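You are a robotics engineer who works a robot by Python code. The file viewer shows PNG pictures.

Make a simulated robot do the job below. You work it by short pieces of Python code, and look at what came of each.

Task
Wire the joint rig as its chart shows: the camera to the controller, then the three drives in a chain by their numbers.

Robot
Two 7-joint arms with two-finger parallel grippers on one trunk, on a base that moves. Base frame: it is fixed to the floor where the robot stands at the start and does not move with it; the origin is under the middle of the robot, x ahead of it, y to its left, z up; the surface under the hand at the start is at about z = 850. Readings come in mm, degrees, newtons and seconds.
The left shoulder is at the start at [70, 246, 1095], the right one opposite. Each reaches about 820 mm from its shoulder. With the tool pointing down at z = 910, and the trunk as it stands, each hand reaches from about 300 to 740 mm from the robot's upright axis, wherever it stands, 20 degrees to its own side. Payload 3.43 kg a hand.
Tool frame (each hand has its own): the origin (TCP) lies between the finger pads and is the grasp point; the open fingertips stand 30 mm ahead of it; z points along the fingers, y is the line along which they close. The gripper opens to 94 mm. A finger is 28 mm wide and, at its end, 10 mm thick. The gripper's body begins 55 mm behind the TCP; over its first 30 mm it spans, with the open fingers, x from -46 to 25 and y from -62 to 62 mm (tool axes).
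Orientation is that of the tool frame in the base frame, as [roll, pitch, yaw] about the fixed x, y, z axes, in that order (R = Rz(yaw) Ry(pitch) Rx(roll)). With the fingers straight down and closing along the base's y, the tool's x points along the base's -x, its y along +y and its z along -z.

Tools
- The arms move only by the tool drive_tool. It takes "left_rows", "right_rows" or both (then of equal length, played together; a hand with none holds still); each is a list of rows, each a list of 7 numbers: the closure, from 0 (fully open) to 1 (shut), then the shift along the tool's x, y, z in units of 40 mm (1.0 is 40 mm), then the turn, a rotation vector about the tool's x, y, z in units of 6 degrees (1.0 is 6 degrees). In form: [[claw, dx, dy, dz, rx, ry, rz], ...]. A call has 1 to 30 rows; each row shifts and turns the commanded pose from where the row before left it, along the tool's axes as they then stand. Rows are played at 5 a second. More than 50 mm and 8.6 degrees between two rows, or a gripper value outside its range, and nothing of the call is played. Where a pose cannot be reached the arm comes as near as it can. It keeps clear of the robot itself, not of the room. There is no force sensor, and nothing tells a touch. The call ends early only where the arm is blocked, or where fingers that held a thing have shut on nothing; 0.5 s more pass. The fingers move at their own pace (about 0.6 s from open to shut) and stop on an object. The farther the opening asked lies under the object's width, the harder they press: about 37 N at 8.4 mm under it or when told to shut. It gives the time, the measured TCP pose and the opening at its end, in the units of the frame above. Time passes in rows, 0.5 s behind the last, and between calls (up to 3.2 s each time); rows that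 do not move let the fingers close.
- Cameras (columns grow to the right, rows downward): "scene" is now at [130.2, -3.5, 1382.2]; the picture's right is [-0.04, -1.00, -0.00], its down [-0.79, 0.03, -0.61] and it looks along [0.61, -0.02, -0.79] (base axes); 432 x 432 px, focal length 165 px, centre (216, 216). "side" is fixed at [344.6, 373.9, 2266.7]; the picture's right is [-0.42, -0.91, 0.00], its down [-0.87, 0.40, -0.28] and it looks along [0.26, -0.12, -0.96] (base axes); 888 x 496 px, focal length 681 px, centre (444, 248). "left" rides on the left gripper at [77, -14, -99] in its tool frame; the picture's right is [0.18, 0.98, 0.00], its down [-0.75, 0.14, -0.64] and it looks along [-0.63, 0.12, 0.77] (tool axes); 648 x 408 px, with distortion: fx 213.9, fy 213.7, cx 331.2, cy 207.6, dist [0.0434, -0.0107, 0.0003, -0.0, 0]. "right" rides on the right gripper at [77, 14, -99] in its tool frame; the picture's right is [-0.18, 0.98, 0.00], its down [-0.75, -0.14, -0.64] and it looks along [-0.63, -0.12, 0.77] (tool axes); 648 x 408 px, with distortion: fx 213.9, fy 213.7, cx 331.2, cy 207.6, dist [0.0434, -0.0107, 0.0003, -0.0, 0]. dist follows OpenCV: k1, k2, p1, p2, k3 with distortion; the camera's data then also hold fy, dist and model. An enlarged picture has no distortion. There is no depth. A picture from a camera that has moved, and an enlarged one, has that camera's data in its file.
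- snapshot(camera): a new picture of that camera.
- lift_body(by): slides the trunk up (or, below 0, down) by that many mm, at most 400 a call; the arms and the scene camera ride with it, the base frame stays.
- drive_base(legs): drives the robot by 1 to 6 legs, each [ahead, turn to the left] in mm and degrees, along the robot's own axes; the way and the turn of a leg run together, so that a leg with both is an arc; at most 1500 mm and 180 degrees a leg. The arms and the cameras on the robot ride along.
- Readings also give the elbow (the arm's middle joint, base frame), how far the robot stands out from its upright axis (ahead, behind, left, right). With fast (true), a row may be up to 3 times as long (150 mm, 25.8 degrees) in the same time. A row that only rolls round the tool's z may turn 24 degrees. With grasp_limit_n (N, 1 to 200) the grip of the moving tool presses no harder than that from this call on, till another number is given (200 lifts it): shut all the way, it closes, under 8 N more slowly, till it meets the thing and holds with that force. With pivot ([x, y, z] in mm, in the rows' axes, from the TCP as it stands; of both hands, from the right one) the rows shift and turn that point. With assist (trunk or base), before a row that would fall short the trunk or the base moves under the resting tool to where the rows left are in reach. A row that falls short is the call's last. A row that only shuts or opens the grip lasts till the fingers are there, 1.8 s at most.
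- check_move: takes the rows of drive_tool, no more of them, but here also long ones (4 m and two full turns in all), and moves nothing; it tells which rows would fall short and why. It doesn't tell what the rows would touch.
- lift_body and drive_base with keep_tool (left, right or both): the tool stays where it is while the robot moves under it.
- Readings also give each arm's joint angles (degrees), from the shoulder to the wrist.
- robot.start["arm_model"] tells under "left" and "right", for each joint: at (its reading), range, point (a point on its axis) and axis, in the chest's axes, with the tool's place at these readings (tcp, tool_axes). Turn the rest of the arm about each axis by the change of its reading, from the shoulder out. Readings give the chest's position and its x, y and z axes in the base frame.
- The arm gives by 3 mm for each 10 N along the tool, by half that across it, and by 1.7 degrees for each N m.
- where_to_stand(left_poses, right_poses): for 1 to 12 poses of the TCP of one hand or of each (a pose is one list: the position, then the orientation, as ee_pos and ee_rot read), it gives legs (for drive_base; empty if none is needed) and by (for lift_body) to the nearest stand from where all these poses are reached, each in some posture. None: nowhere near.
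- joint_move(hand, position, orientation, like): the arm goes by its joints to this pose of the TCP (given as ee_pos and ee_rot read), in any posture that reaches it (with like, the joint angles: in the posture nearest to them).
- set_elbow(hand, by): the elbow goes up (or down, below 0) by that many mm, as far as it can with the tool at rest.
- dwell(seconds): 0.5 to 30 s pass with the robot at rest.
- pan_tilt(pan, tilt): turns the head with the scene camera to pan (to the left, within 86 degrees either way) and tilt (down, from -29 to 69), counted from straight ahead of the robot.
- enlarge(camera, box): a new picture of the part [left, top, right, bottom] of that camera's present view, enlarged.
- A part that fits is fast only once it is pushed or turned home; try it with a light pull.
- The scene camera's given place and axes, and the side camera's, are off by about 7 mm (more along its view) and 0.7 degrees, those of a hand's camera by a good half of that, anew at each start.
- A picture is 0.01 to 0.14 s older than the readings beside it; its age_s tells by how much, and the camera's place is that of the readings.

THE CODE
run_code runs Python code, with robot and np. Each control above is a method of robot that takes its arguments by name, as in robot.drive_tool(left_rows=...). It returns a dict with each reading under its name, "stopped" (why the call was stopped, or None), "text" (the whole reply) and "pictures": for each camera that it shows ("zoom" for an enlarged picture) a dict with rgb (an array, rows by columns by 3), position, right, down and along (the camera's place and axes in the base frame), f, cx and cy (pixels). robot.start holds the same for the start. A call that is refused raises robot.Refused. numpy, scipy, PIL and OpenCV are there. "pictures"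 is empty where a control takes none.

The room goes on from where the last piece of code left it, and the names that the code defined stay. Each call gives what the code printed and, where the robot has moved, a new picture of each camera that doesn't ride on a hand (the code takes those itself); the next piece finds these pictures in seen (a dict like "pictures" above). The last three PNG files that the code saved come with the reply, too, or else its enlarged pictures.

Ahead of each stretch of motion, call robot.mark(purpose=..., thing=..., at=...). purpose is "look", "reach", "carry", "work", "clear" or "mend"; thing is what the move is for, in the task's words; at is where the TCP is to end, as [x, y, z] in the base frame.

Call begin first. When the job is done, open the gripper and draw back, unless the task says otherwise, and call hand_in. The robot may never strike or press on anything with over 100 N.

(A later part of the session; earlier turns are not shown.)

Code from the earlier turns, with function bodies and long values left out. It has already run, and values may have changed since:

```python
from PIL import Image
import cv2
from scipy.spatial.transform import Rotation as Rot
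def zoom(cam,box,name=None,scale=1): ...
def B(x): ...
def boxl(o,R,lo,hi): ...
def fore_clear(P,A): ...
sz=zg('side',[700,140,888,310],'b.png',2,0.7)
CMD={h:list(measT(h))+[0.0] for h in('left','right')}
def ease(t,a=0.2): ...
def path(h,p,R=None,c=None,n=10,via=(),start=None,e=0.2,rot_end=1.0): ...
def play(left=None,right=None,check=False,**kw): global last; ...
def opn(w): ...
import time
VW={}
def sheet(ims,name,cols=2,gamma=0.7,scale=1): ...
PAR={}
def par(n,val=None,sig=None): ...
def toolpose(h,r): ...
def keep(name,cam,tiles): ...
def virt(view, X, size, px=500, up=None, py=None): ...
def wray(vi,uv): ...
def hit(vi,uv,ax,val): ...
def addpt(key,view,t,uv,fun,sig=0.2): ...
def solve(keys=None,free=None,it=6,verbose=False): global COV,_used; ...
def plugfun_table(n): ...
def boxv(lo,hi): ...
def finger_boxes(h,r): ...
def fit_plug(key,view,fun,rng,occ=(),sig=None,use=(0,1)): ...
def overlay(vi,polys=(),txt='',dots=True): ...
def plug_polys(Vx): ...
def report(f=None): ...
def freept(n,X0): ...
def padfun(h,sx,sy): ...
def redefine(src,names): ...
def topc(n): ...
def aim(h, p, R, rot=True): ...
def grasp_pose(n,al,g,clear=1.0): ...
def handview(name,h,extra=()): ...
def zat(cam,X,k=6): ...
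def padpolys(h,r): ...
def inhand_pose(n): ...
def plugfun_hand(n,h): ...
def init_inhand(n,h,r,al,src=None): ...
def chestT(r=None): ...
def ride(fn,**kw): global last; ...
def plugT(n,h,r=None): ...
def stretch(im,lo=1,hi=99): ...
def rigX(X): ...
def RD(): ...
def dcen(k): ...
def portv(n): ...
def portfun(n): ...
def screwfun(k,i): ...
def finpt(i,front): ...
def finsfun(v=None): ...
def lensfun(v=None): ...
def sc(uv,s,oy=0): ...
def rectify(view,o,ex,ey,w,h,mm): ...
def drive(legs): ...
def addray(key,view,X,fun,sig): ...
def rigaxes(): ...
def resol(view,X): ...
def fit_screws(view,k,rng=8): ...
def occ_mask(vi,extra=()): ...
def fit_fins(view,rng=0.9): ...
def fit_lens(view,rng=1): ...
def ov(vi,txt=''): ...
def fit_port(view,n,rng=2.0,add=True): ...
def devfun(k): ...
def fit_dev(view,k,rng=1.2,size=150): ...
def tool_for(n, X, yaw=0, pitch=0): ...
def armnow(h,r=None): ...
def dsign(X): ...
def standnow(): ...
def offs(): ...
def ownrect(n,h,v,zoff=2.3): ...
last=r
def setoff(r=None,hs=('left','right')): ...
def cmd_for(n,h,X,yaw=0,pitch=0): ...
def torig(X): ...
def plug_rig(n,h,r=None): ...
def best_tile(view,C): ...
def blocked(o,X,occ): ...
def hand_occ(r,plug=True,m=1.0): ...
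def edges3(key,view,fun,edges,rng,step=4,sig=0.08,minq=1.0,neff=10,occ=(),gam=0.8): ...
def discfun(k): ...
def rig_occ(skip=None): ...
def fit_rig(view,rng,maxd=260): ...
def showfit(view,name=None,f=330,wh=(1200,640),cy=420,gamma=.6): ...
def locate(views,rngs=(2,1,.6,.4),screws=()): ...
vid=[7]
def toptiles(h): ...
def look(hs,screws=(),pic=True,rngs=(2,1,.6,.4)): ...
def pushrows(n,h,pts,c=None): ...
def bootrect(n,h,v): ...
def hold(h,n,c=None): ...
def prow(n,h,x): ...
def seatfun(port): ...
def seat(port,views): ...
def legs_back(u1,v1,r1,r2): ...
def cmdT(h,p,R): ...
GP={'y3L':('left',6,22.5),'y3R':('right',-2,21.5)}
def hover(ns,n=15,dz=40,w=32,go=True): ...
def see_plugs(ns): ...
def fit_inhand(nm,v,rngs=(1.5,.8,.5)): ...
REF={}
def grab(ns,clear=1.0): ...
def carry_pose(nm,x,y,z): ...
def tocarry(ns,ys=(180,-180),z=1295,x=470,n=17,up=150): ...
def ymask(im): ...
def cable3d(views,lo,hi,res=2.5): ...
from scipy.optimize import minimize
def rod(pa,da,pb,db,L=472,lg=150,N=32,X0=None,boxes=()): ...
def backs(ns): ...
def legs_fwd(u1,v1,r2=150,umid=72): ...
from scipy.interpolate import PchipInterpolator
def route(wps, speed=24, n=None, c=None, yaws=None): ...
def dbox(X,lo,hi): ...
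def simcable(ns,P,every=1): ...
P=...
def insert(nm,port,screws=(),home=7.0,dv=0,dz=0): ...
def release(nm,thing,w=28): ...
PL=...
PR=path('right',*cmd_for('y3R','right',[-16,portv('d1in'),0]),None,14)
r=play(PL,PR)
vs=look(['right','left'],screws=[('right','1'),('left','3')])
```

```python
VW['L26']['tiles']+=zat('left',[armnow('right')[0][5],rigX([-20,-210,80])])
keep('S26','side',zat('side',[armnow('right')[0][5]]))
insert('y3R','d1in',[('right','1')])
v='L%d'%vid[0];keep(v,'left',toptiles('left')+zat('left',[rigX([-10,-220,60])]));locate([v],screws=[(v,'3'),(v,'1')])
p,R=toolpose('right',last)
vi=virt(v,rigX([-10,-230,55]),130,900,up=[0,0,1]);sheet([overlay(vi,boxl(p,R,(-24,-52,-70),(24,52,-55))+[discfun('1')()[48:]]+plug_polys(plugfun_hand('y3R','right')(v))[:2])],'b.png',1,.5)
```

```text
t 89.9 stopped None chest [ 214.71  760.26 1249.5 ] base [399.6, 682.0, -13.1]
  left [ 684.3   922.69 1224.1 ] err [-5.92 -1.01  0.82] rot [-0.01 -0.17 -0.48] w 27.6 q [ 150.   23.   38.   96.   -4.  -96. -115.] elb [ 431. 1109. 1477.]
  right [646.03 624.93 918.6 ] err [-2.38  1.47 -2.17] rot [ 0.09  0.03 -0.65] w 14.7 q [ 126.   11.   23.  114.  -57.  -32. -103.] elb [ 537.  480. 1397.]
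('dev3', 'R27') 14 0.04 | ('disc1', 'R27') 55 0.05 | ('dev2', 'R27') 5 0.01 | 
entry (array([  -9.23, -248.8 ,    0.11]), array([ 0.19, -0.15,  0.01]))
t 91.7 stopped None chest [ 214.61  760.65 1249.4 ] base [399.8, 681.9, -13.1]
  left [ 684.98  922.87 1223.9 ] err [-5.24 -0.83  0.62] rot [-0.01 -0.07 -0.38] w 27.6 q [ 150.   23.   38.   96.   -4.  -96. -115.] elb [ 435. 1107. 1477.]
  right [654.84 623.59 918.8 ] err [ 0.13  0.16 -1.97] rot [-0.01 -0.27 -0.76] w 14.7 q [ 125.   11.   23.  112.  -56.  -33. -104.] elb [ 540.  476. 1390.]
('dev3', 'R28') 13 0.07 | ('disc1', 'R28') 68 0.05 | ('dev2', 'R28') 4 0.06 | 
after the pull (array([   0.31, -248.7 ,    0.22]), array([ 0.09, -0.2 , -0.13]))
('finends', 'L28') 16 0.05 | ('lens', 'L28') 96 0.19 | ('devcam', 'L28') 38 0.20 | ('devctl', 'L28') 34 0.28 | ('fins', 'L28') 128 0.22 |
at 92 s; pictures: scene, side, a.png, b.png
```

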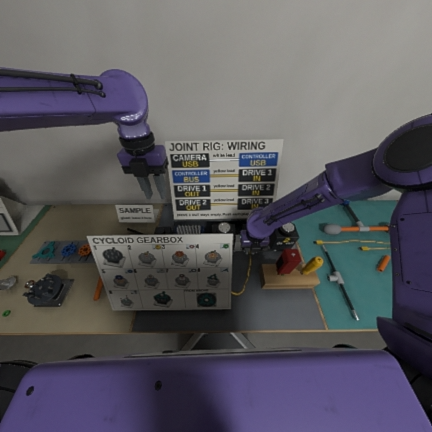

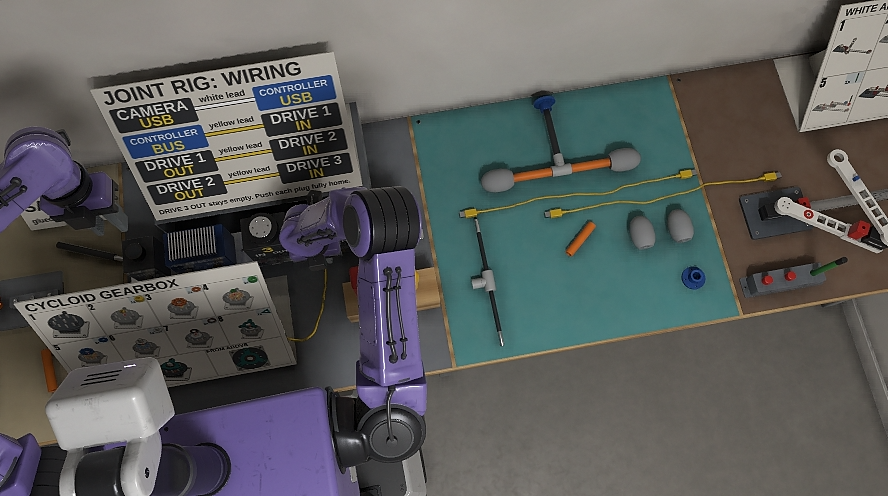

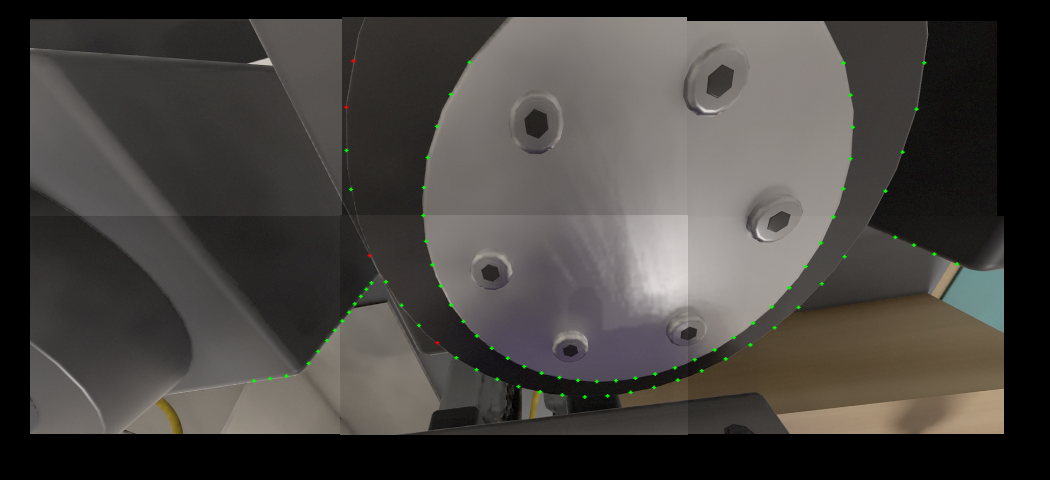

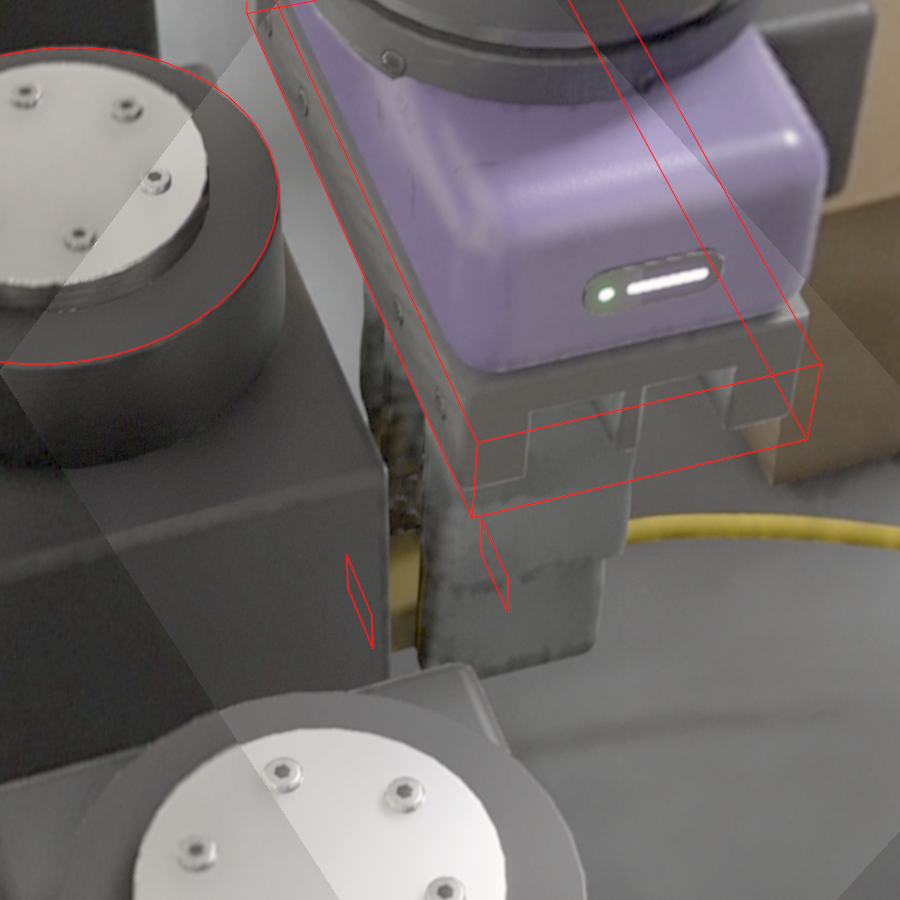

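```python
viB=vi
release('y3R','yellow plug in DRIVE 1 IN')
PR=path('right',*cmd_for('y3R','right',[25,-275,300]),None,13,via=[cmd_for('y3R','right',[-3,-249,170])[0]])
r=play(right=PR)
vs=look(['right'],screws=[('right','1'),('right','2'),('right','3')]);setoff(hs=['right'])
VW[vs[0]]['tiles']+=zat('right',[rigX([-20,-249,0]),rigX([-20,-30,0])])
sheet(seat('d1in',vs)+seat('bus',vs),'c.png',2,.6,1.3)
keep('S29','side',[zoom('side',[230,190,470,380])]);keep('C29','scene',[zoom('scene',[210,200,340,330])])
sheet([virt(vs[0],rigX([-60,-230,0]),560,1100,up=[1,0,0],py=700)['rgb']],'b.png',1,.6)
```

```text
t 92.4 stopped None chest [ 214.51  760.62 1249.4 ] base [399.6, 682.0, -13.1]
  left [ 684.81  922.72 1223.9 ] err [-5.41 -0.98  0.62] rot [-0.01 -0.07 -0.38] w 27.6 q [ 150.   23.   38.   96.   -4.  -96. -115.] elb [ 433. 1112. 1475.]
  right [653.84 623.85 919.  ] err [-0.86  0.41 -1.77] rot [ 0.19  0.23 -0.85] w 27.7 q [ 125.   11.   24.  112.  -56.  -33. -105.] elb [ 540.  476. 1393.]
t 95.4 stopped None chest [ 214.44  760.91 1249.4 ] base [399.6, 682.0, -13.1]
  left [ 684.88  922.84 1223.8 ] err [-5.34 -0.86  0.52] rot [-0.01 -0.07 -0.48] w 27.6 q [ 150.   23.   38.   96.   -4.  -96. -115.] elb [ 433. 1112. 1475.]
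  right [ 680.43  599.74 1218.7 ] err [-0.89  2.51 -2.07] rot [ 0.19 -0.07 -0.65] w 27.7 q [ 158.   28.   34.  107.  -14.  -84. -114.] elb [ 412.  397. 1486.]
('dev3', 'R29') 33 0.32 | ('disc3', 'R29') 51 0.18 | ('dev1', 'R29') 28 0.14 | ('disc1', 'R29') 67 0.15 | ('dev2', 'R29') 33 0.04 | ('disc2', 'R29') 53 0.08 | 
right true-cmd [-1.06  1.59 -2.12] [ 0.16  0.08 -0.87]
d1in seat [ 0.45 -0.   -0.  ]
bus seat [ 0.48 -0.   -0.  ]
at 95 s; pictures: scene, side, a.png, c.png, b.png
```

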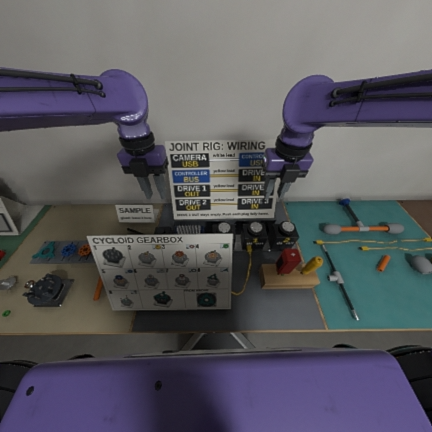

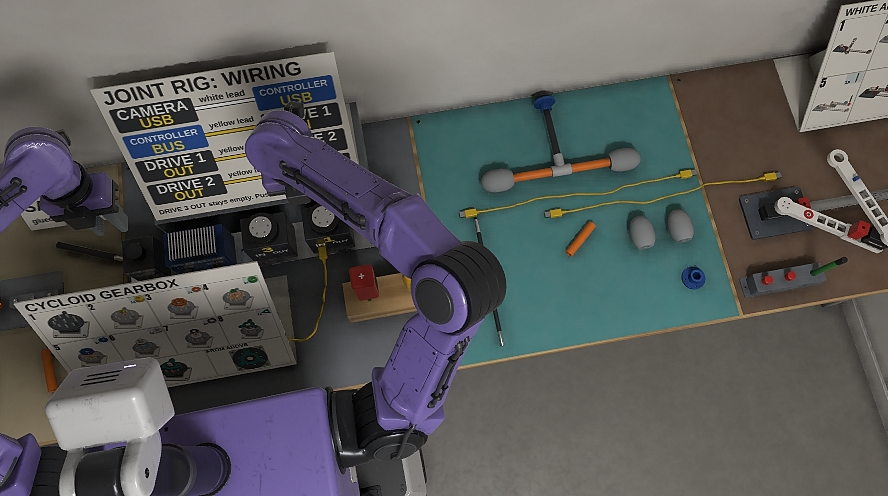

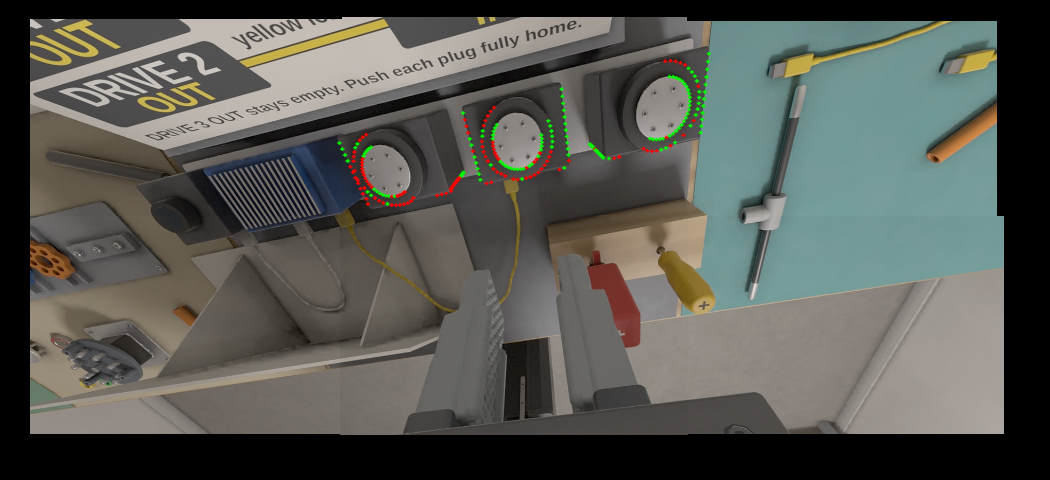

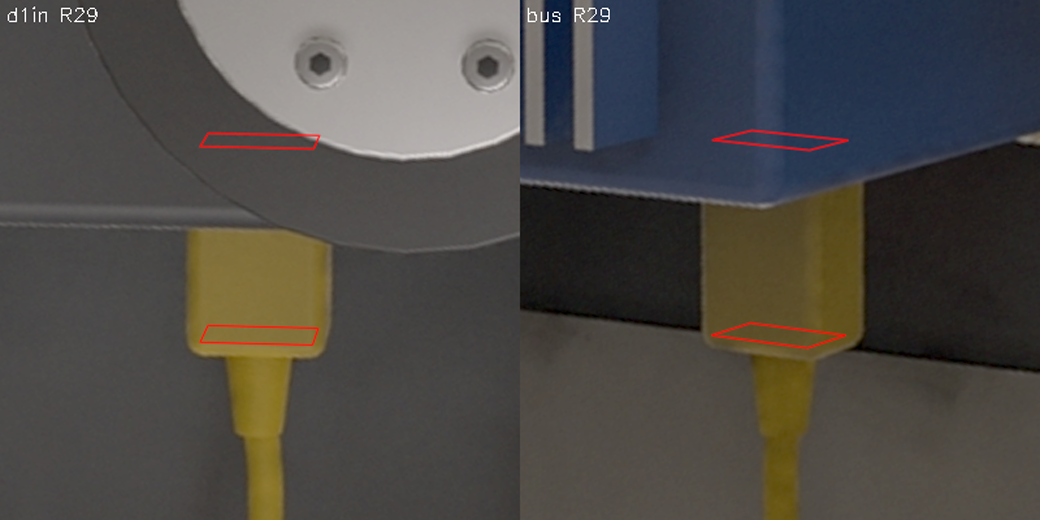

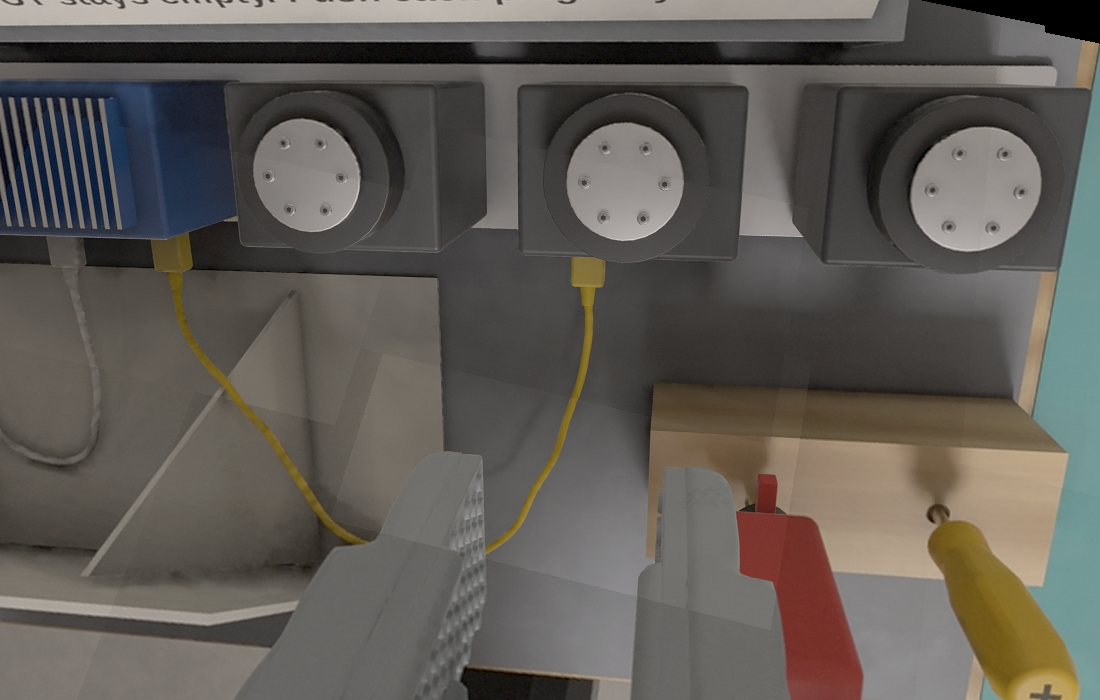

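```python
def legs_back(u1,v1,r1=130):
    u0,v0,h0,_=standnow()
    def end(hd): return np.array([u0-r1*(np.sin(np.radians(hd))-np.sin(np.radians(h0))),v0+r1*(np.cos(np.radians(hd))-np.cos(np.radians(h0)))])
    hd=95
    for _ in range(10): d=end(hd)-[u1,v1];hd=np.degrees(np.arctan2(d[1],d[0]))
    return [[-r1*np.radians(hd-h0),hd-h0],[-np.linalg.norm(d),0],[0,-hd]]
for rng in(1.2,.6,.4):
    vis=[fit_plug('y2R',v,plugfun_table('y2R'),rng) for v in('S0','C0')];solve(lambda k:k[0]=='y2R',lambda p:p=='pl_y2R')
print(PAR['pl_y2R'],PAR['pl_y2L'])
GP.update({'y2L':('left',-2,21.5),'y2R':('right',-2,21.5)})
lg_=legs_back(170,-132);print(lg_)
robot.mark(purpose='reach',thing='second yellow lead, both plugs',at=B(grasp_pose('y2L',-2,21.5)[0]).tolist())
r=drive(lg_)
keep('C30','scene',zat('scene',[[660,-430,930]],4));sheet([VW['C30']['tiles'][0]['rgb']],'a.png',1,.7,2)
```

```text
[ 675.4  -391.6   -90.14] [677.19 125.75  89.87]
[[np.float64(-215.7620798476284), np.float64(95.0942811864137)], [np.float64(-753.2556348573555), 0], [0, np.float64(-96.26034416235369)]]
t 107.6 stopped None chest [ 136.84 -126.16 1250.1 ] base [97.0, -155.9, -17.7]
  left [ 617.13    0.1  1222.9 ] err [-6.24 -0.85 -1.08] rot [ 0.    0.13 -0.43] w 27.6 q [ 150.   23.   38.   96.   -4.  -96. -115.] elb [ 380.  202. 1476.]
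  right [ 590.97 -324.18 1218.5 ] err [ 0.66 -0.22 -2.97] rot [ 0.09  0.03 -0.81] w 27.7 q [ 158.   28.   34.  107.  -14.  -84. -114.] elb [ 305. -504. 1486.]
heading -3.080123112674359 [-829.0, 11.0]
at 108 s; pictures: scene, side, a.png
```

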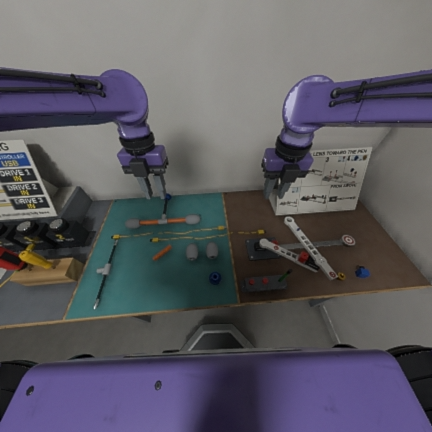

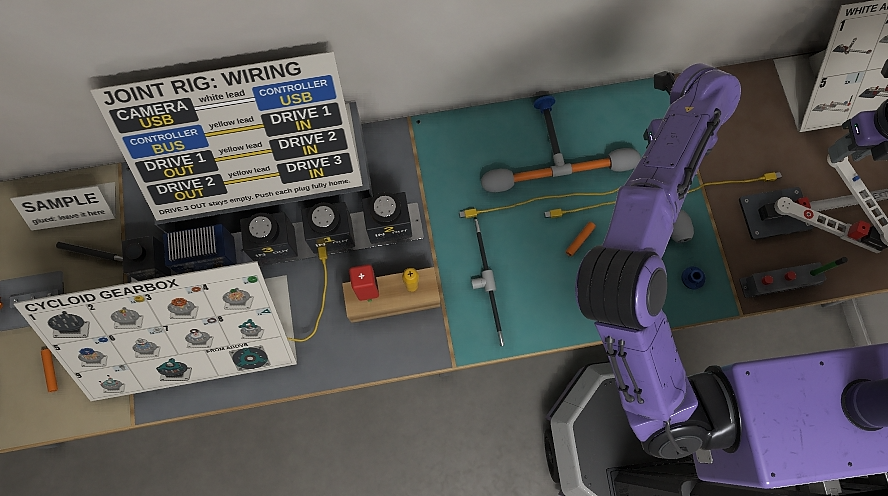

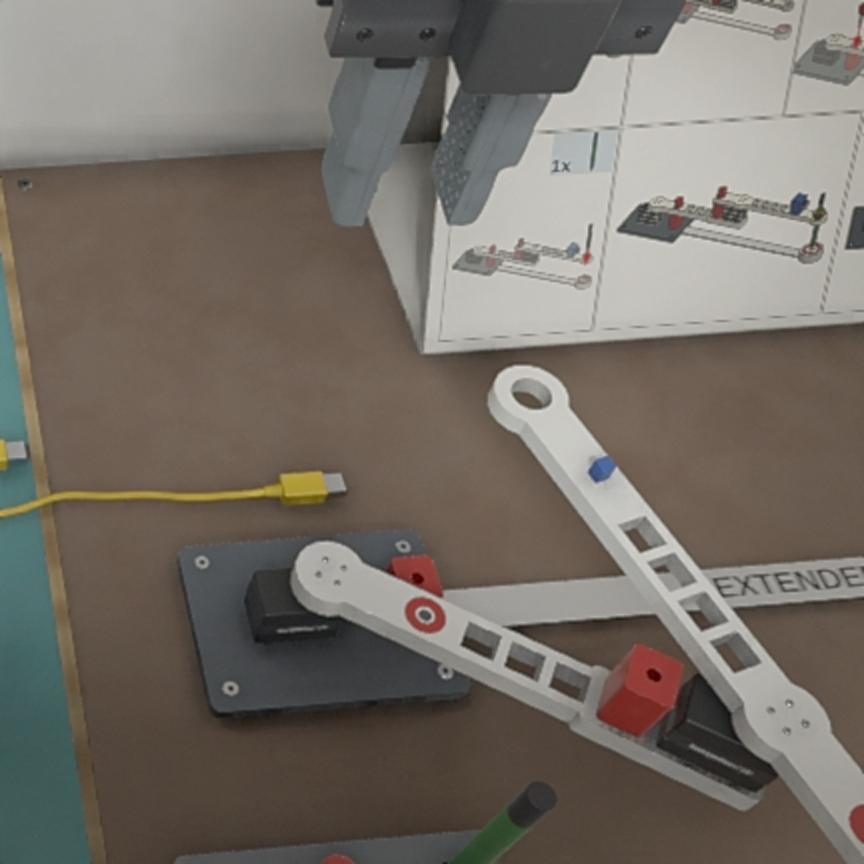

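```python
def tri2(obs):
    A=np.zeros((3,3));b=np.zeros(3);rs=[]
    for vi,uv in obs:
        o,d=wray(vi,uv);M=np.eye(3)-np.outer(d,d);A+=M;b+=M@o;rs.append((o,d))
    X=np.linalg.solve(A,b);return X,[round(float(np.linalg.norm(np.cross(X-o,d))),2) for o,d in rs]
c30=dict(VW['C30']['tiles'][0],view='C30');sz0=dict(sz,view='S0')
print('ring',tri2([(c30,sc((531,393),2)),(sz0,sc((1490,102),2))]),'peg',tri2([(c30,sc((604,466),2)),(sz0,sc((1597,220),2))]),'sign',hit(c30,sc((423,353),2),2,852))
hover(['y2L','y2R'],n=16)
see_plugs(['y2L','y2R'])
keep('C31','scene',zat('scene',[[660,-430,990]],5));sheet([VW['C31']['tiles'][0]['rgb']],'b.png',1,.7,1.5)
```

```text
ring (array([ 659.52, -475.12,  960.71]), [0.35, 0.35]) peg (array([ 606.46, -489.86,  970.06]), [0.18, 0.18]) sign [ 771.87 -483.46  852.  ]
left_rows 16 max mm 25.963570236511554 max deg 8.217409331268433
right_rows 16 max mm 24.94203440110319 max deg 7.412097120423764
every row is in reach
t 111.2 stopped None chest [ 136.97 -126.64 1250.1 ] base [97.0, -155.9, -17.7]
  left [678.03 102.09 921.3 ] err [-4.4  -2.52 -0.89] rot [-0.02  0.14 -0.43] w 31.8 q [123.   8.   6.  92. -13. -38. -62.] elb [ 477.  141. 1378.]
  right [ 673.67 -371.58  921.2 ] err [-2.84 -0.79 -2.66] rot [-0.13 -0.12 -0.82] w 32.0 q [119.   4.  10.  86. -12. -42. -62.] elb [ 462. -407. 1365.]
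y2L [-0.6  -0.42 -0.63 -0.   -0.01  0.02] [0.12 0.13 0.29 0.1  0.1  0.08]
left true-cmd [-4.2  -3.15 -1.28] [-0.09 -0.07 -0.52]
y2R [-0.33  1.09 -0.97 -0.   -0.01 -0.03] [0.12 0.14 0.29 0.1  0.1  0.08]
right true-cmd [-2.57  1.19 -2.74] [-0.04 -0.22 -0.82]
at 111 s; pictures: scene, side, a.png, b.png
```

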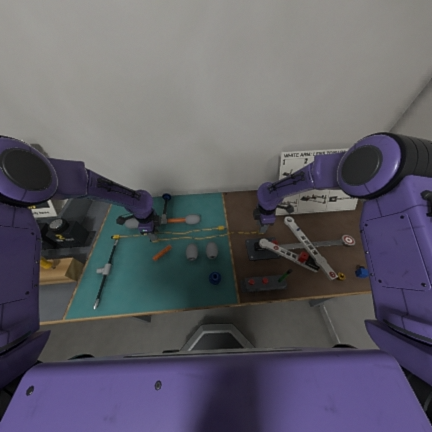

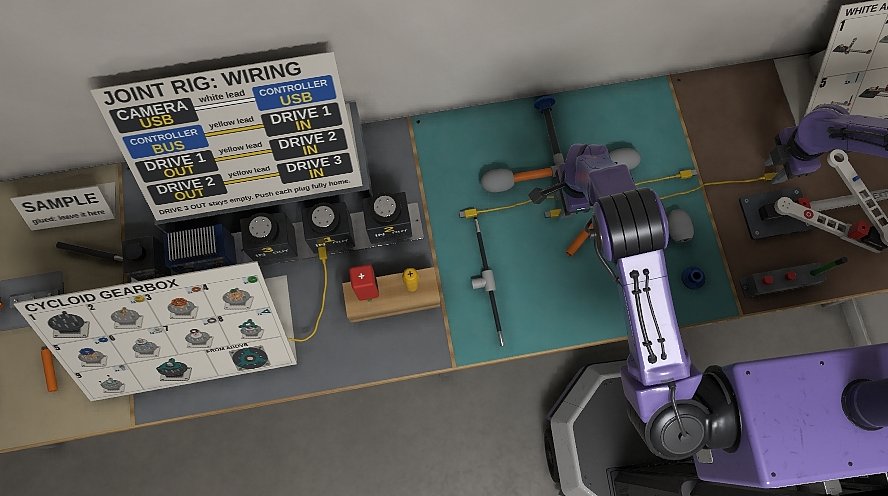

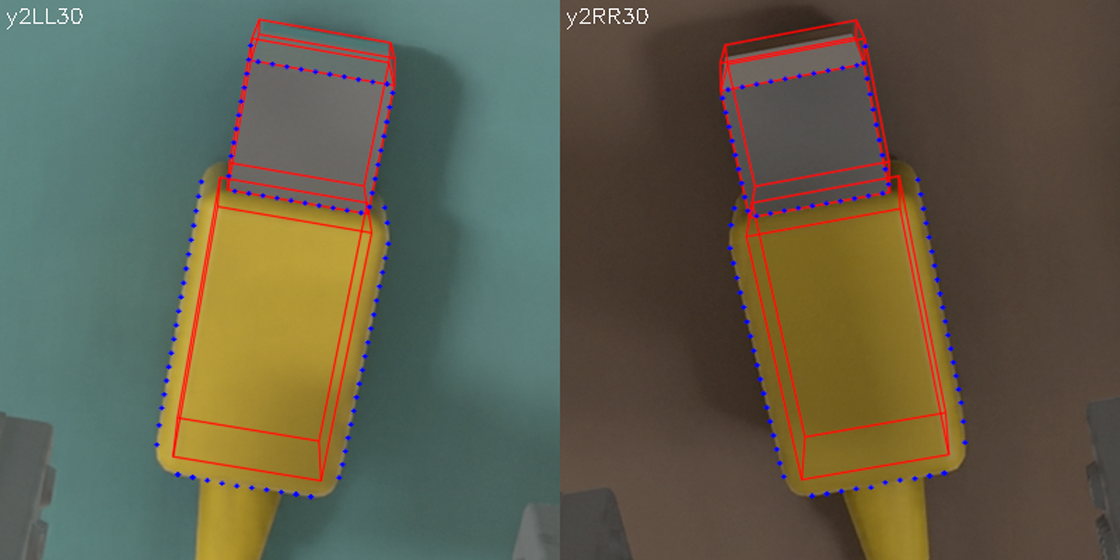

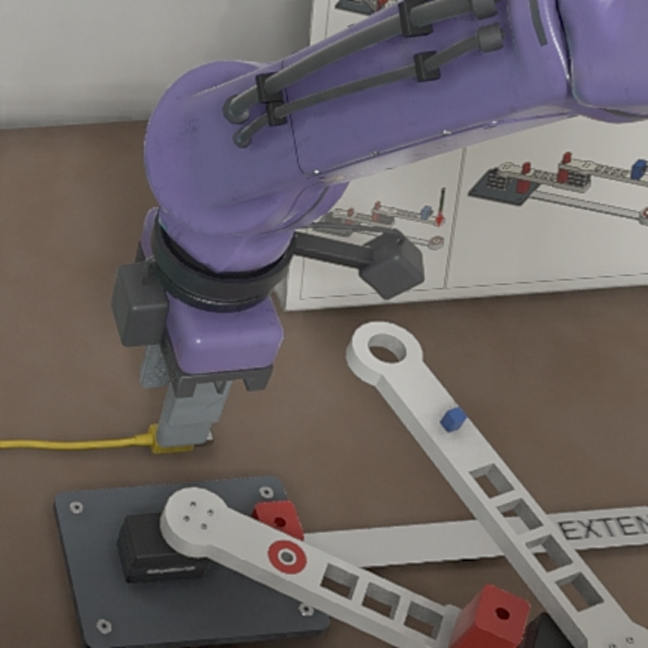

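```python
grab(['y2L','y2R'])
def path2(h,p,R,n,via,r0=0.0,r1=1.0,c=None):
    P=path(h,p,None,c,n,via);R0=CMD[h][1];rv_=Rot.from_matrix(R0.T@R).as_rotvec()
    return [(x[0],R0@Rot.from_rotvec(rv_*ease(np.clip(((i+1)/n-r0)/(r1-r0),0,1),.15)).as_matrix(),x[2]) for i,x in enumerate(P)]
def carryplan(ns,ys=(180,-180),z=1295,x=470,n=19,up=230,r0=.27):
    P={GP[nm][0]:path2(GP[nm][0],*carry_pose(nm,x,y,z),n,[CMD[GP[nm][0]][0]+[0,0,up*.8],CMD[GP[nm][0]][0]+[0,0,up]],r0) for nm,y in zip(ns,ys)}
    back=lambda nm,x:x[0]+x[1]@(inhand_pose(nm)[0]+inhand_pose(nm)[1]@[-50,0,0])
    print('span of the free lead',[round(np.linalg.norm(back(ns[0],a)-back(ns[1],b))) for a,b in zip(P['left'],P['right'])])
    print([tuple(int(v) for v in x[0]) for x in P['right']])
    return P
P=carryplan(['y2L','y2R'],(160,-160))
```

```text
t 113.0 stopped None chest [ 136.65 -126.62 1250.1 ] base [97.0, -155.9, -17.7]
  left [675.52 104.23 882.3 ] err [-5.82 -2.26 -0.71] rot [-0.09  0.03 -0.39] w 14.9 q [116.   8.   6.  88. -14. -35. -62.] elb [ 494.  138. 1350.]
  right [ 675.27 -370.96  881.  ] err [-2.76 -0.57 -3.47] rot [ 0.25  0.08 -0.79] w 14.9 q [112.   4.  10.  81. -13. -40. -63.] elb [ 470. -406. 1334.]
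by readings [20.3   0.   26.43] by command [21.49 -0.   26.47]
y2L in hand [19.5  -0.23 26.12  0.06 -2.18 -0.15] [0.16 0.05 0.3  0.32 0.29 0.29]
by readings [21.1   0.   26.19] by command [21.49 -0.   26.47]
y2R in hand [21.65 -0.08 25.96 -0.02 -2.38  0.3 ] [0.16 0.05 0.31 0.33 0.29 0.29]
span of the free lead [420, 420, 420, 420, 419, 417, 415, 411, 406, 399, 391, 381, 369, 357, 345, 334, 328, 326, 325]
[(678, -370, 888), (678, -370, 899), (678, -370, 918), (677, -370, 944), (677, -370, 972), (676, -369, 1000), (675, -368, 1029), (672, -366, 1057), (669, -363, 1085), (664, -360, 1113), (657, -355, 1140), (649, -349, 1166), (641, -343, 1193), (631, -336, 1219), (621, -328, 1244), (612, -322, 1267), (605, -316, 1284), (601, -313, 1294), (599, -312, 1297)]
at 113 s; pictures: scene, side, a.png
```

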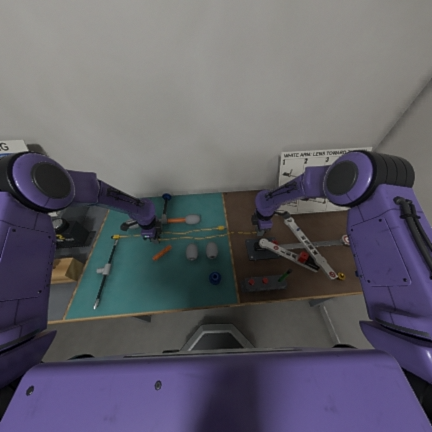

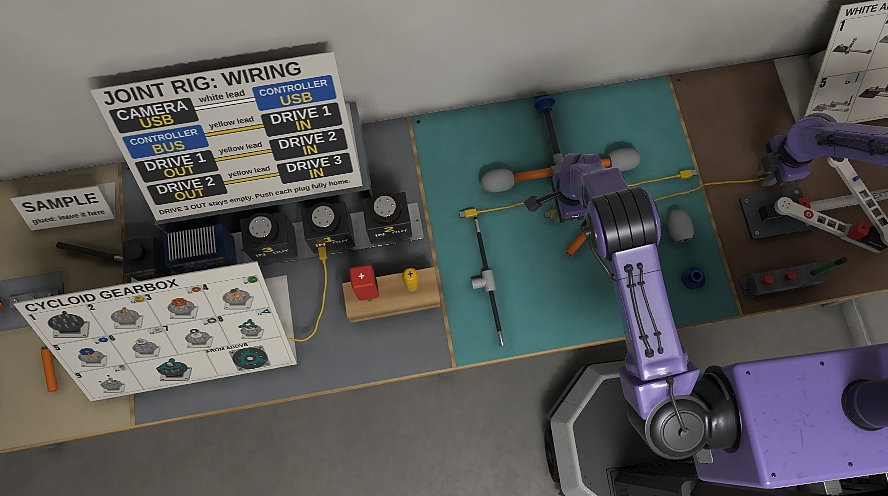

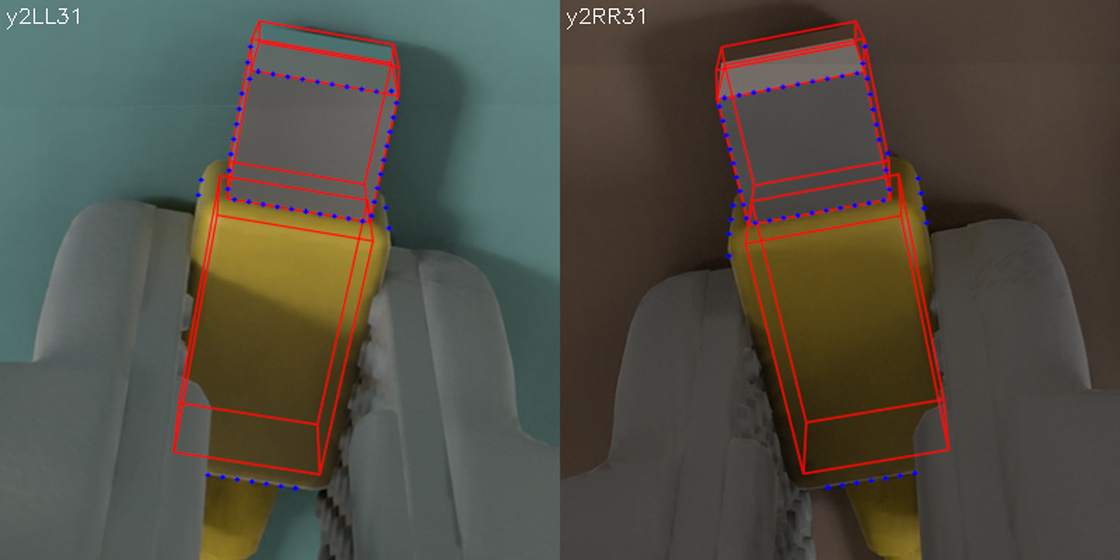

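```python
ims=[];VB={}
for v,h in(('R0','right'),('L0','left')):
    p,R=toolpose(h,VW[v]['r'])
    for sy in(1,-1):
        vi=virt(v,p+R@[24,sy*49,-60],30,450);VB[v,sy]=vi;ims.append(overlay(vi,[],v+str(sy)))
p,R=toolpose('left',VW['R7']['r']);vi=virt('R7',p+R@[15,49,-60],70,450,up=[0,0,1]);VB['R7']=vi;ims.append(overlay(vi,[],'R7'))
p,R=toolpose('left',VW['C1']['r']);vi=virt('C1',p+R@[5,-49,-60],70,450,up=[0,0,1]);VB['C1']=vi;ims.append(overlay(vi,[],'C1'))
sheet(ims,'a.png',3,.5)
```

```text
at 113 s; pictures: a.png
```

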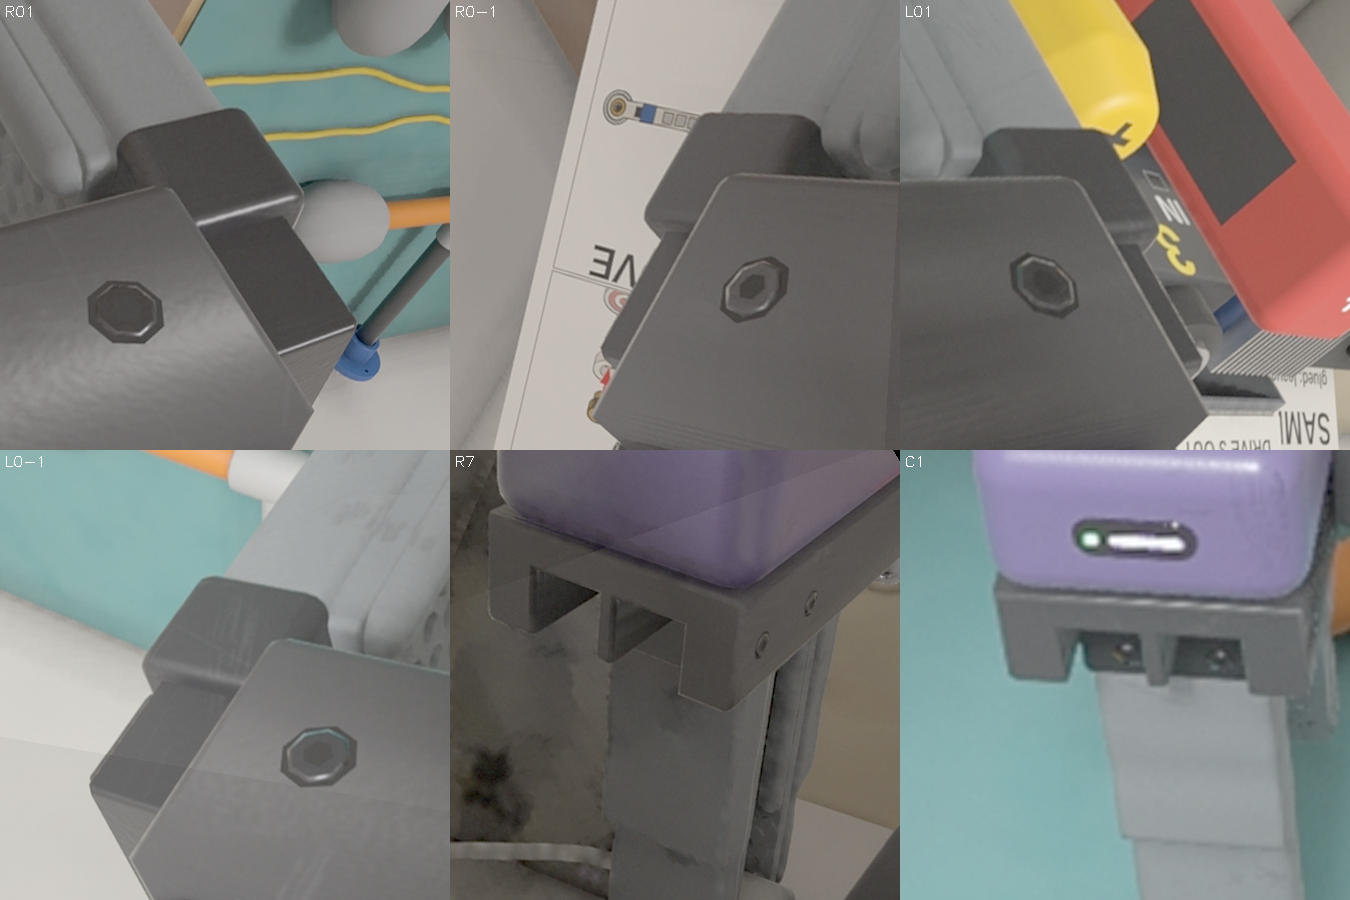

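```python
def bodyfun(h,sx,sy,up):
    def f(v):
        p,R=toolpose(h,VW[v]['r']);b=par('body',[24,49,-57,-76],3);return p+R@[sx*b[0],sy*b[1],b[3] if up else b[2]]
    return f
for vi,h,sy,l in [(VB['R0',1],'right',1,[(1,0,(166,185)),(1,1,(314,411))]),(VB['R0',-1],'right',-1,[(1,0,(272,174)),(1,1,(142,412))]),(VB['L0',1],'left',1,[(1,0,(177,176)),(1,1,(308,410))]),(VB['L0',-1],'left',-1,[(1,0,(272,186)),(1,1,(131,408))]),
 (VB['R7'],'left',1,[(1,0,(278,261)),(-1,0,(40,168)),(1,1,(290,152)),(-1,1,(39,60))]),(VB['C1'],'left',-1,[(1,0,(108,228)),(-1,0,(408,246)),(1,1,(97,140)),(-1,1,(408,156))]),(viB,'right',-1,[(1,0,(461,488)),(-1,0,(793,417)),(1,1,(467,384)),(-1,1,(807,313))])]:
    for sx,up,uv in l: addpt('body%d%d%d'%(sx,sy,up),vi['view'],vi,uv,bodyfun(h,sx,sy,up),.3)
solve(lambda k:k[0].startswith('body'),lambda p:p=='body');print(PAR['body'],COV['body']);report(lambda k:k[0].startswith('body'))
robot.mark(purpose='carry',thing='second yellow lead',at=B(tool_for('y2L',[-15,portv('d1out'),0])[0]).tolist())
r=play(**P,check=True)
if 'every row' in r['text']: r=play(**P)
```

```text
[ 23.87  47.02 -55.51 -74.89] [0.09 0.1  0.13 0.12]
('body110', 'R0') 2 0.08 | ('body111', 'R0') 2 0.27 | ('body1-10', 'R0') 2 0.18 | ('body1-11', 'R0') 2 0.39 | ('body110', 'L0') 2 0.21 | ('body111', 'L0') 2 0.28 | ('body1-10', 'L0') 2 0.35 | ('body1-11', 'L0') 2 0.16 | ('body110', 'R7') 2 0.21 | ('body-110', 'R7') 2 0.44 | ('body111', 'R7') 2 0.17 | ('body-111', 'R7') 2 0.40 | ('body1-10', 'C1') 2 0.40 | ('body-1-10', 'C1') 2 0.30 | ('body1-11', 'C1') 2 0.18 | ('body-1-11', 'C1') 2 0.53 | ('body1-10', 'L28') 2 0.08 | ('body-1-10', 'L28') 2 0.65 | ('body1-11', 'L28') 2 0.42 | ('body-1-11', 'L28') 2 0.25 | 
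left_rows 19 max mm 28.824255153001843 max deg 7.871965908407109
right_rows 19 max mm 28.389512445049526 max deg 7.359807544646278
every row is in reach
t 117.2 stopped None chest [ 136.53 -126.55 1250.1 ] base [97.0, -155.9, -17.7]
  left [ 614.58    9.15 1294.3 ] err [-4.18 -1.89 -1.98] rot [-0.23 -0.08 -0.59] w 14.9 q [ 160.   25.   38.   95.   -3.  -99. -113.] elb [ 341.  212. 1495.]
  right [ 597.55 -312.87 1295.6 ] err [-2.4  -0.04 -2.14] rot [ 0.14  0.15 -0.74] w 14.9 q [ 159.   25.   39.   95.   -3.  -99. -111.] elb [ 305. -490. 1492.]
at 117 s; pictures: scene, side
```

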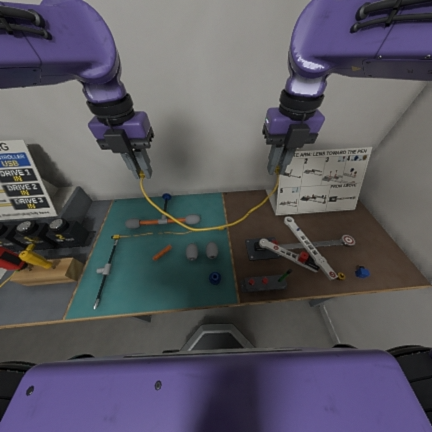

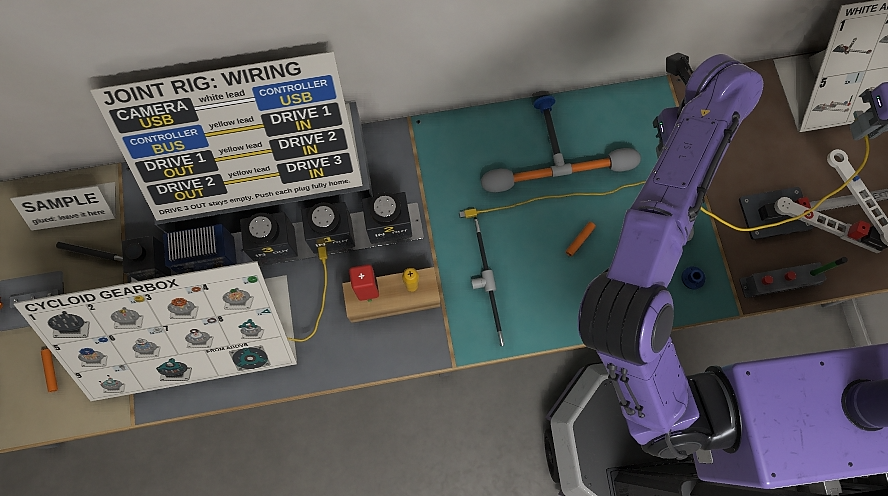

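```python
Rs=Rot.from_euler('y',29.85,degrees=True).as_matrix()
OBS=[(np.zeros(3),np.eye(3),(517,398,800),(588,589,921)),(np.array([453.,711,853]),Rs,(-8,0,-20),(3,420,301)),(np.array([634.,790,853]),Rot.from_euler('y',-16.6,degrees=True).as_matrix(),(-80,-3,-50),(0,12,215)),
     (np.zeros(3),np.eye(3),(680,430,800),(750,1016,956))]
def sdf(Y,ob):
    p,R,lo,hi=ob;q=(Y-p)@R;c=(np.array(lo)+hi)/2;e=(np.array(hi)-lo)/2;d=np.abs(q-c)-e;o=np.maximum(d,0);n=np.linalg.norm(o,axis=1)
    g=np.where(n[:,None]>0,o/np.maximum(n,1e-9)[:,None],np.eye(3)[d.argmax(1)])*np.sign(q-c);return np.where(n>0,n,d.max(1)),g@R.T
def rod2(pa,da,pb,db,X0,L=472,lg=112,damp=2e-5):
    N=len(X0)-1;ds=L/N
    def full(x): return np.vstack([pa,pa+da*ds,x.reshape(-1,3),pb+db*ds,pb])
    def E(x):
        X=full(x);D=np.diff(X,axis=0);l=np.linalg.norm(D,axis=1);Bn=np.diff(D,axis=0);g=np.zeros_like(X)
        ks=10.;e=.5*ks*((l-ds)**2).sum()+.5*(Bn**2).sum()+ds**4/lg**3*X[:,2].sum()+.5*damp*((X-X0)**2).sum();g+=damp*(X-X0)
        f=ks*((l-ds)/l)[:,None]*D;g[1:]+=f;g[:-1]-=f;g[2:]+=Bn;g[1:-1]-=2*Bn;g[:-2]+=Bn;g[:,2]+=ds**4/lg**3
        p=np.maximum(853-X[:,2],0);e+=.5*(p**2).sum();g[:,2]-=p
        Y=np.vstack([X,(X[1:]+X[:-1])/2]);gy=np.zeros_like(Y)
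        for ob in OBS:
            d,n=sdf(Y,ob);p=np.maximum(4-d,0);e+=.15*(p**2).sum();gy-=.3*p[:,None]*n
        g+=gy[:N+1];g[1:]+=gy[N+1:]/2;g[:-1]+=gy[N+1:]/2
        return e,g[2:-2].ravel()
    return full(minimize(E,X0[2:-2].ravel(),jac=True,method='L-BFGS-B',options=dict(maxiter=1200,ftol=1e-13,gtol=1e-5)).x)
def simway(WL,WR,name,step=12):
    WL=np.array(WL,float);WR=np.array(WR,float);d=np.maximum(np.linalg.norm(np.diff(WL,axis=0),axis=1),np.linalg.norm(np.diff(WR,axis=0),axis=1));s=np.r_[0,np.cumsum(d)]
    fl,fr=PchipInterpolator(s,WL),PchipInterpolator(s,WR);X=None;ex=np.array([-1.,0,0]);out=[]
    ss=np.linspace(0,s[-1],int(s[-1]/step)+1)
    im=np.full((760,1500,3),255,np.uint8);top=lambda P:np.c_[(900-P[:,1])*1.8,(780-P[:,0])*1.8].astype(np.int32);sd=lambda P:np.c_[950+(P[:,0]-400)*1.5,(1330-P[:,2])*1.5].astype(np.int32)
    for lo,hi,c in[((517,398,850),(588,589,921),(180,140,60)),((531,515,965),(577,559,1077),(255,0,0)),((535,434,945),(565,464,1047),(200,200,0)),((453,711,850),(606,900,853),(120,120,120)),((680,430,850),(750,900,956),(0,0,0)),((500,790,850),(634,795,853),(0,0,0))]:
        for f in(top,sd): q=f(np.array([lo,hi]));cv2.rectangle(im,tuple(map(int,q[0])),tuple(map(int,q[1])),c,1)
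    cv2.polylines(im,[sd(np.array([[456,0,853],[606,0,1114]]))],False,(120,120,120),2)
    for i,t in enumerate(ss):
        a,b=rigX(fl(t)-[26,0,0]),rigX(fr(t)-[26,0,0])
        if X is None: X=rod(a,ex,b,ex,472,112,N=40)
        else: w=np.linspace(0,1,41)[:,None];X=X+np.clip(1-4*w,0,1)*(a-X[0])+np.clip(4*w-3,0,1)*(b-X[-1])
        X=rod2(a,ex,b,ex,X);Y=np.vstack([X,(X[1:]+X[:-1])/2])
        out.append([dbox(Y,(531,515,960),(577,559,1077)).min(),dbox(Y,(520,525,945),(594,549,968)).min(),dbox(Y,(535,434,940),(565,464,1047)).min(),dbox(Y,(590,711,1095),(606,1131,1115)).min()])
        if i%4==0 or i==len(ss)-1:
            k=i/len(ss)
            for f in(top,sd): cv2.polylines(im,[f(X)],False,(0,int(200*(1-k)),int(255*k)),3 if i==len(ss)-1 else 1,cv2.LINE_AA)
    print('least gaps: red, nose, yellow, sign top',np.min(out,0).round(),np.argmin(out,0),len(ss));Image.fromarray(im).save(name);return X
t0=time.time()
v1o,v2i,v2o,v3i=[portv(n) for n in('d1out','d2in','d2out','d3in')]
WL=[[-40,-100,374],[40,-125,300],[35,-135,190],[20,-138,110],[0,-190,95],[-18,-232,60]]
WR=[[-40,-420,374],[30,-330,300],[10,-275,150],[-20,-268,18],[-19,-320,5],[-16,v2i,0]]
X=simway(WL+[[-20,-270,30],[-16,v1o,0],[0,v1o,0]],WR+[[0,v2i,0]]*3,'a.png');print(time.time()-t0)
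```

```text
least gaps: red, nose, yellow, sign top [12. 22. 78.  1.] [30 30 46 26] 55
18.309005737304688
at 117 s; pictures: a.png
```

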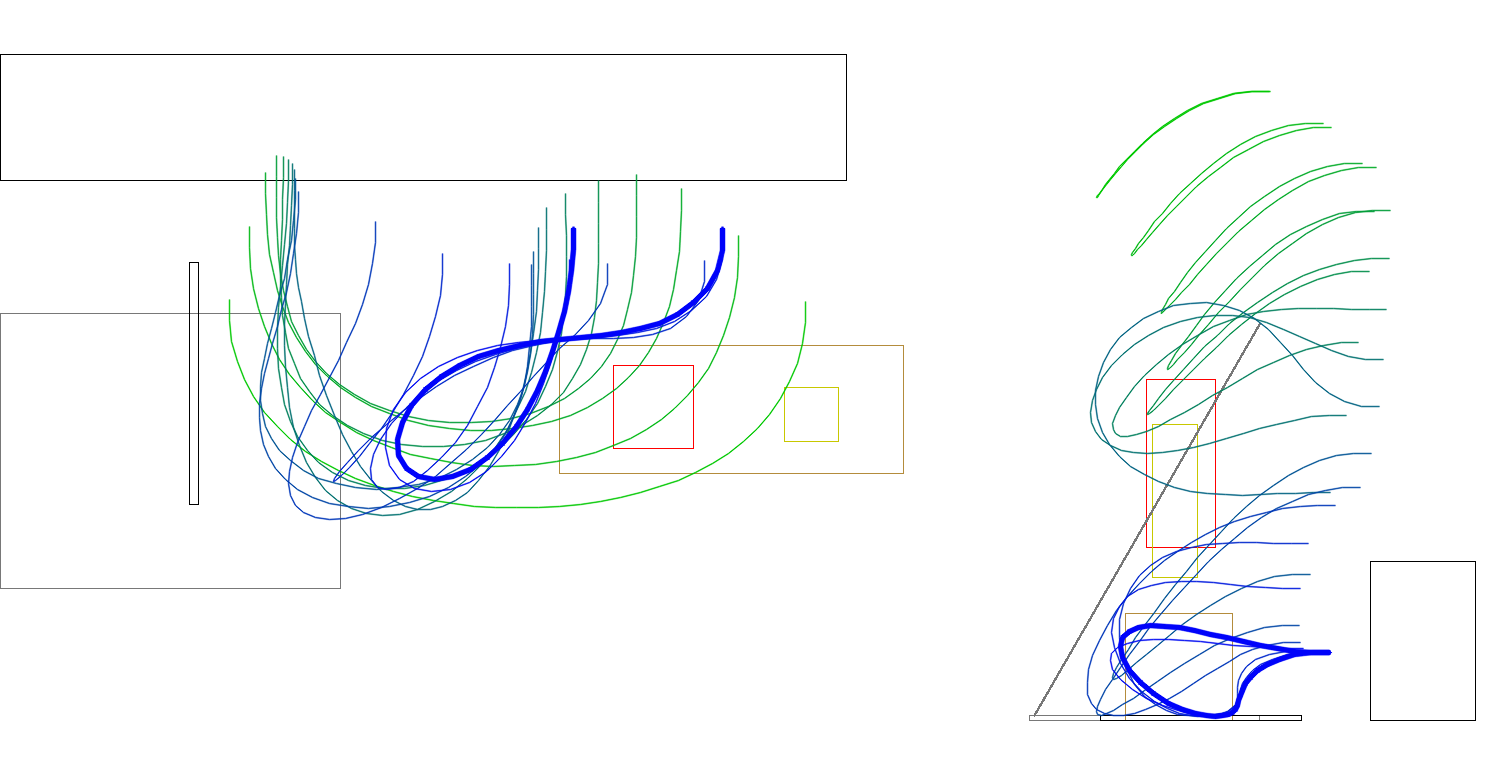

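```python
WL=[[-40,-90,374],[55,0,280],[48,-15,190],[22,-70,115],[20,-110,105],[0,-190,100],[-18,-232,60]]
WR=[[-40,-410,374],[55,-385,280],[50,-345,185],[-12,-262,90],[-20,-260,20],[-19,-320,5],[-16,v2i,0]]
X=simway(WL+[[-20,-270,30],[-16,v1o,0],[0,v1o,0]],WR+[[0,v2i,0]]*3,'a.png')
WL2=[[-40,-90,374],[-40,-255,350],[-40,-262,200],[-22,-250,90],[-18,-240,60]]
WR2=[[-40,-410,374],[-40,-392,350],[-40,-392,200],[-22,-385,70],[-16,v2i,0]]
X=simway(WL2+[[-20,-270,30],[-16,v1o,0],[0,v1o,0]],WR2+[[0,v2i,0]]*3,'b.png')
```

```text
least gaps: red, nose, yellow, sign top [33. 49. 78. 11.] [27 28 51 17] 60
least gaps: red, nose, yellow, sign top [30. 35. 11. 99.] [37 43 28 24] 52
at 117 s; pictures: a.png, b.png
```

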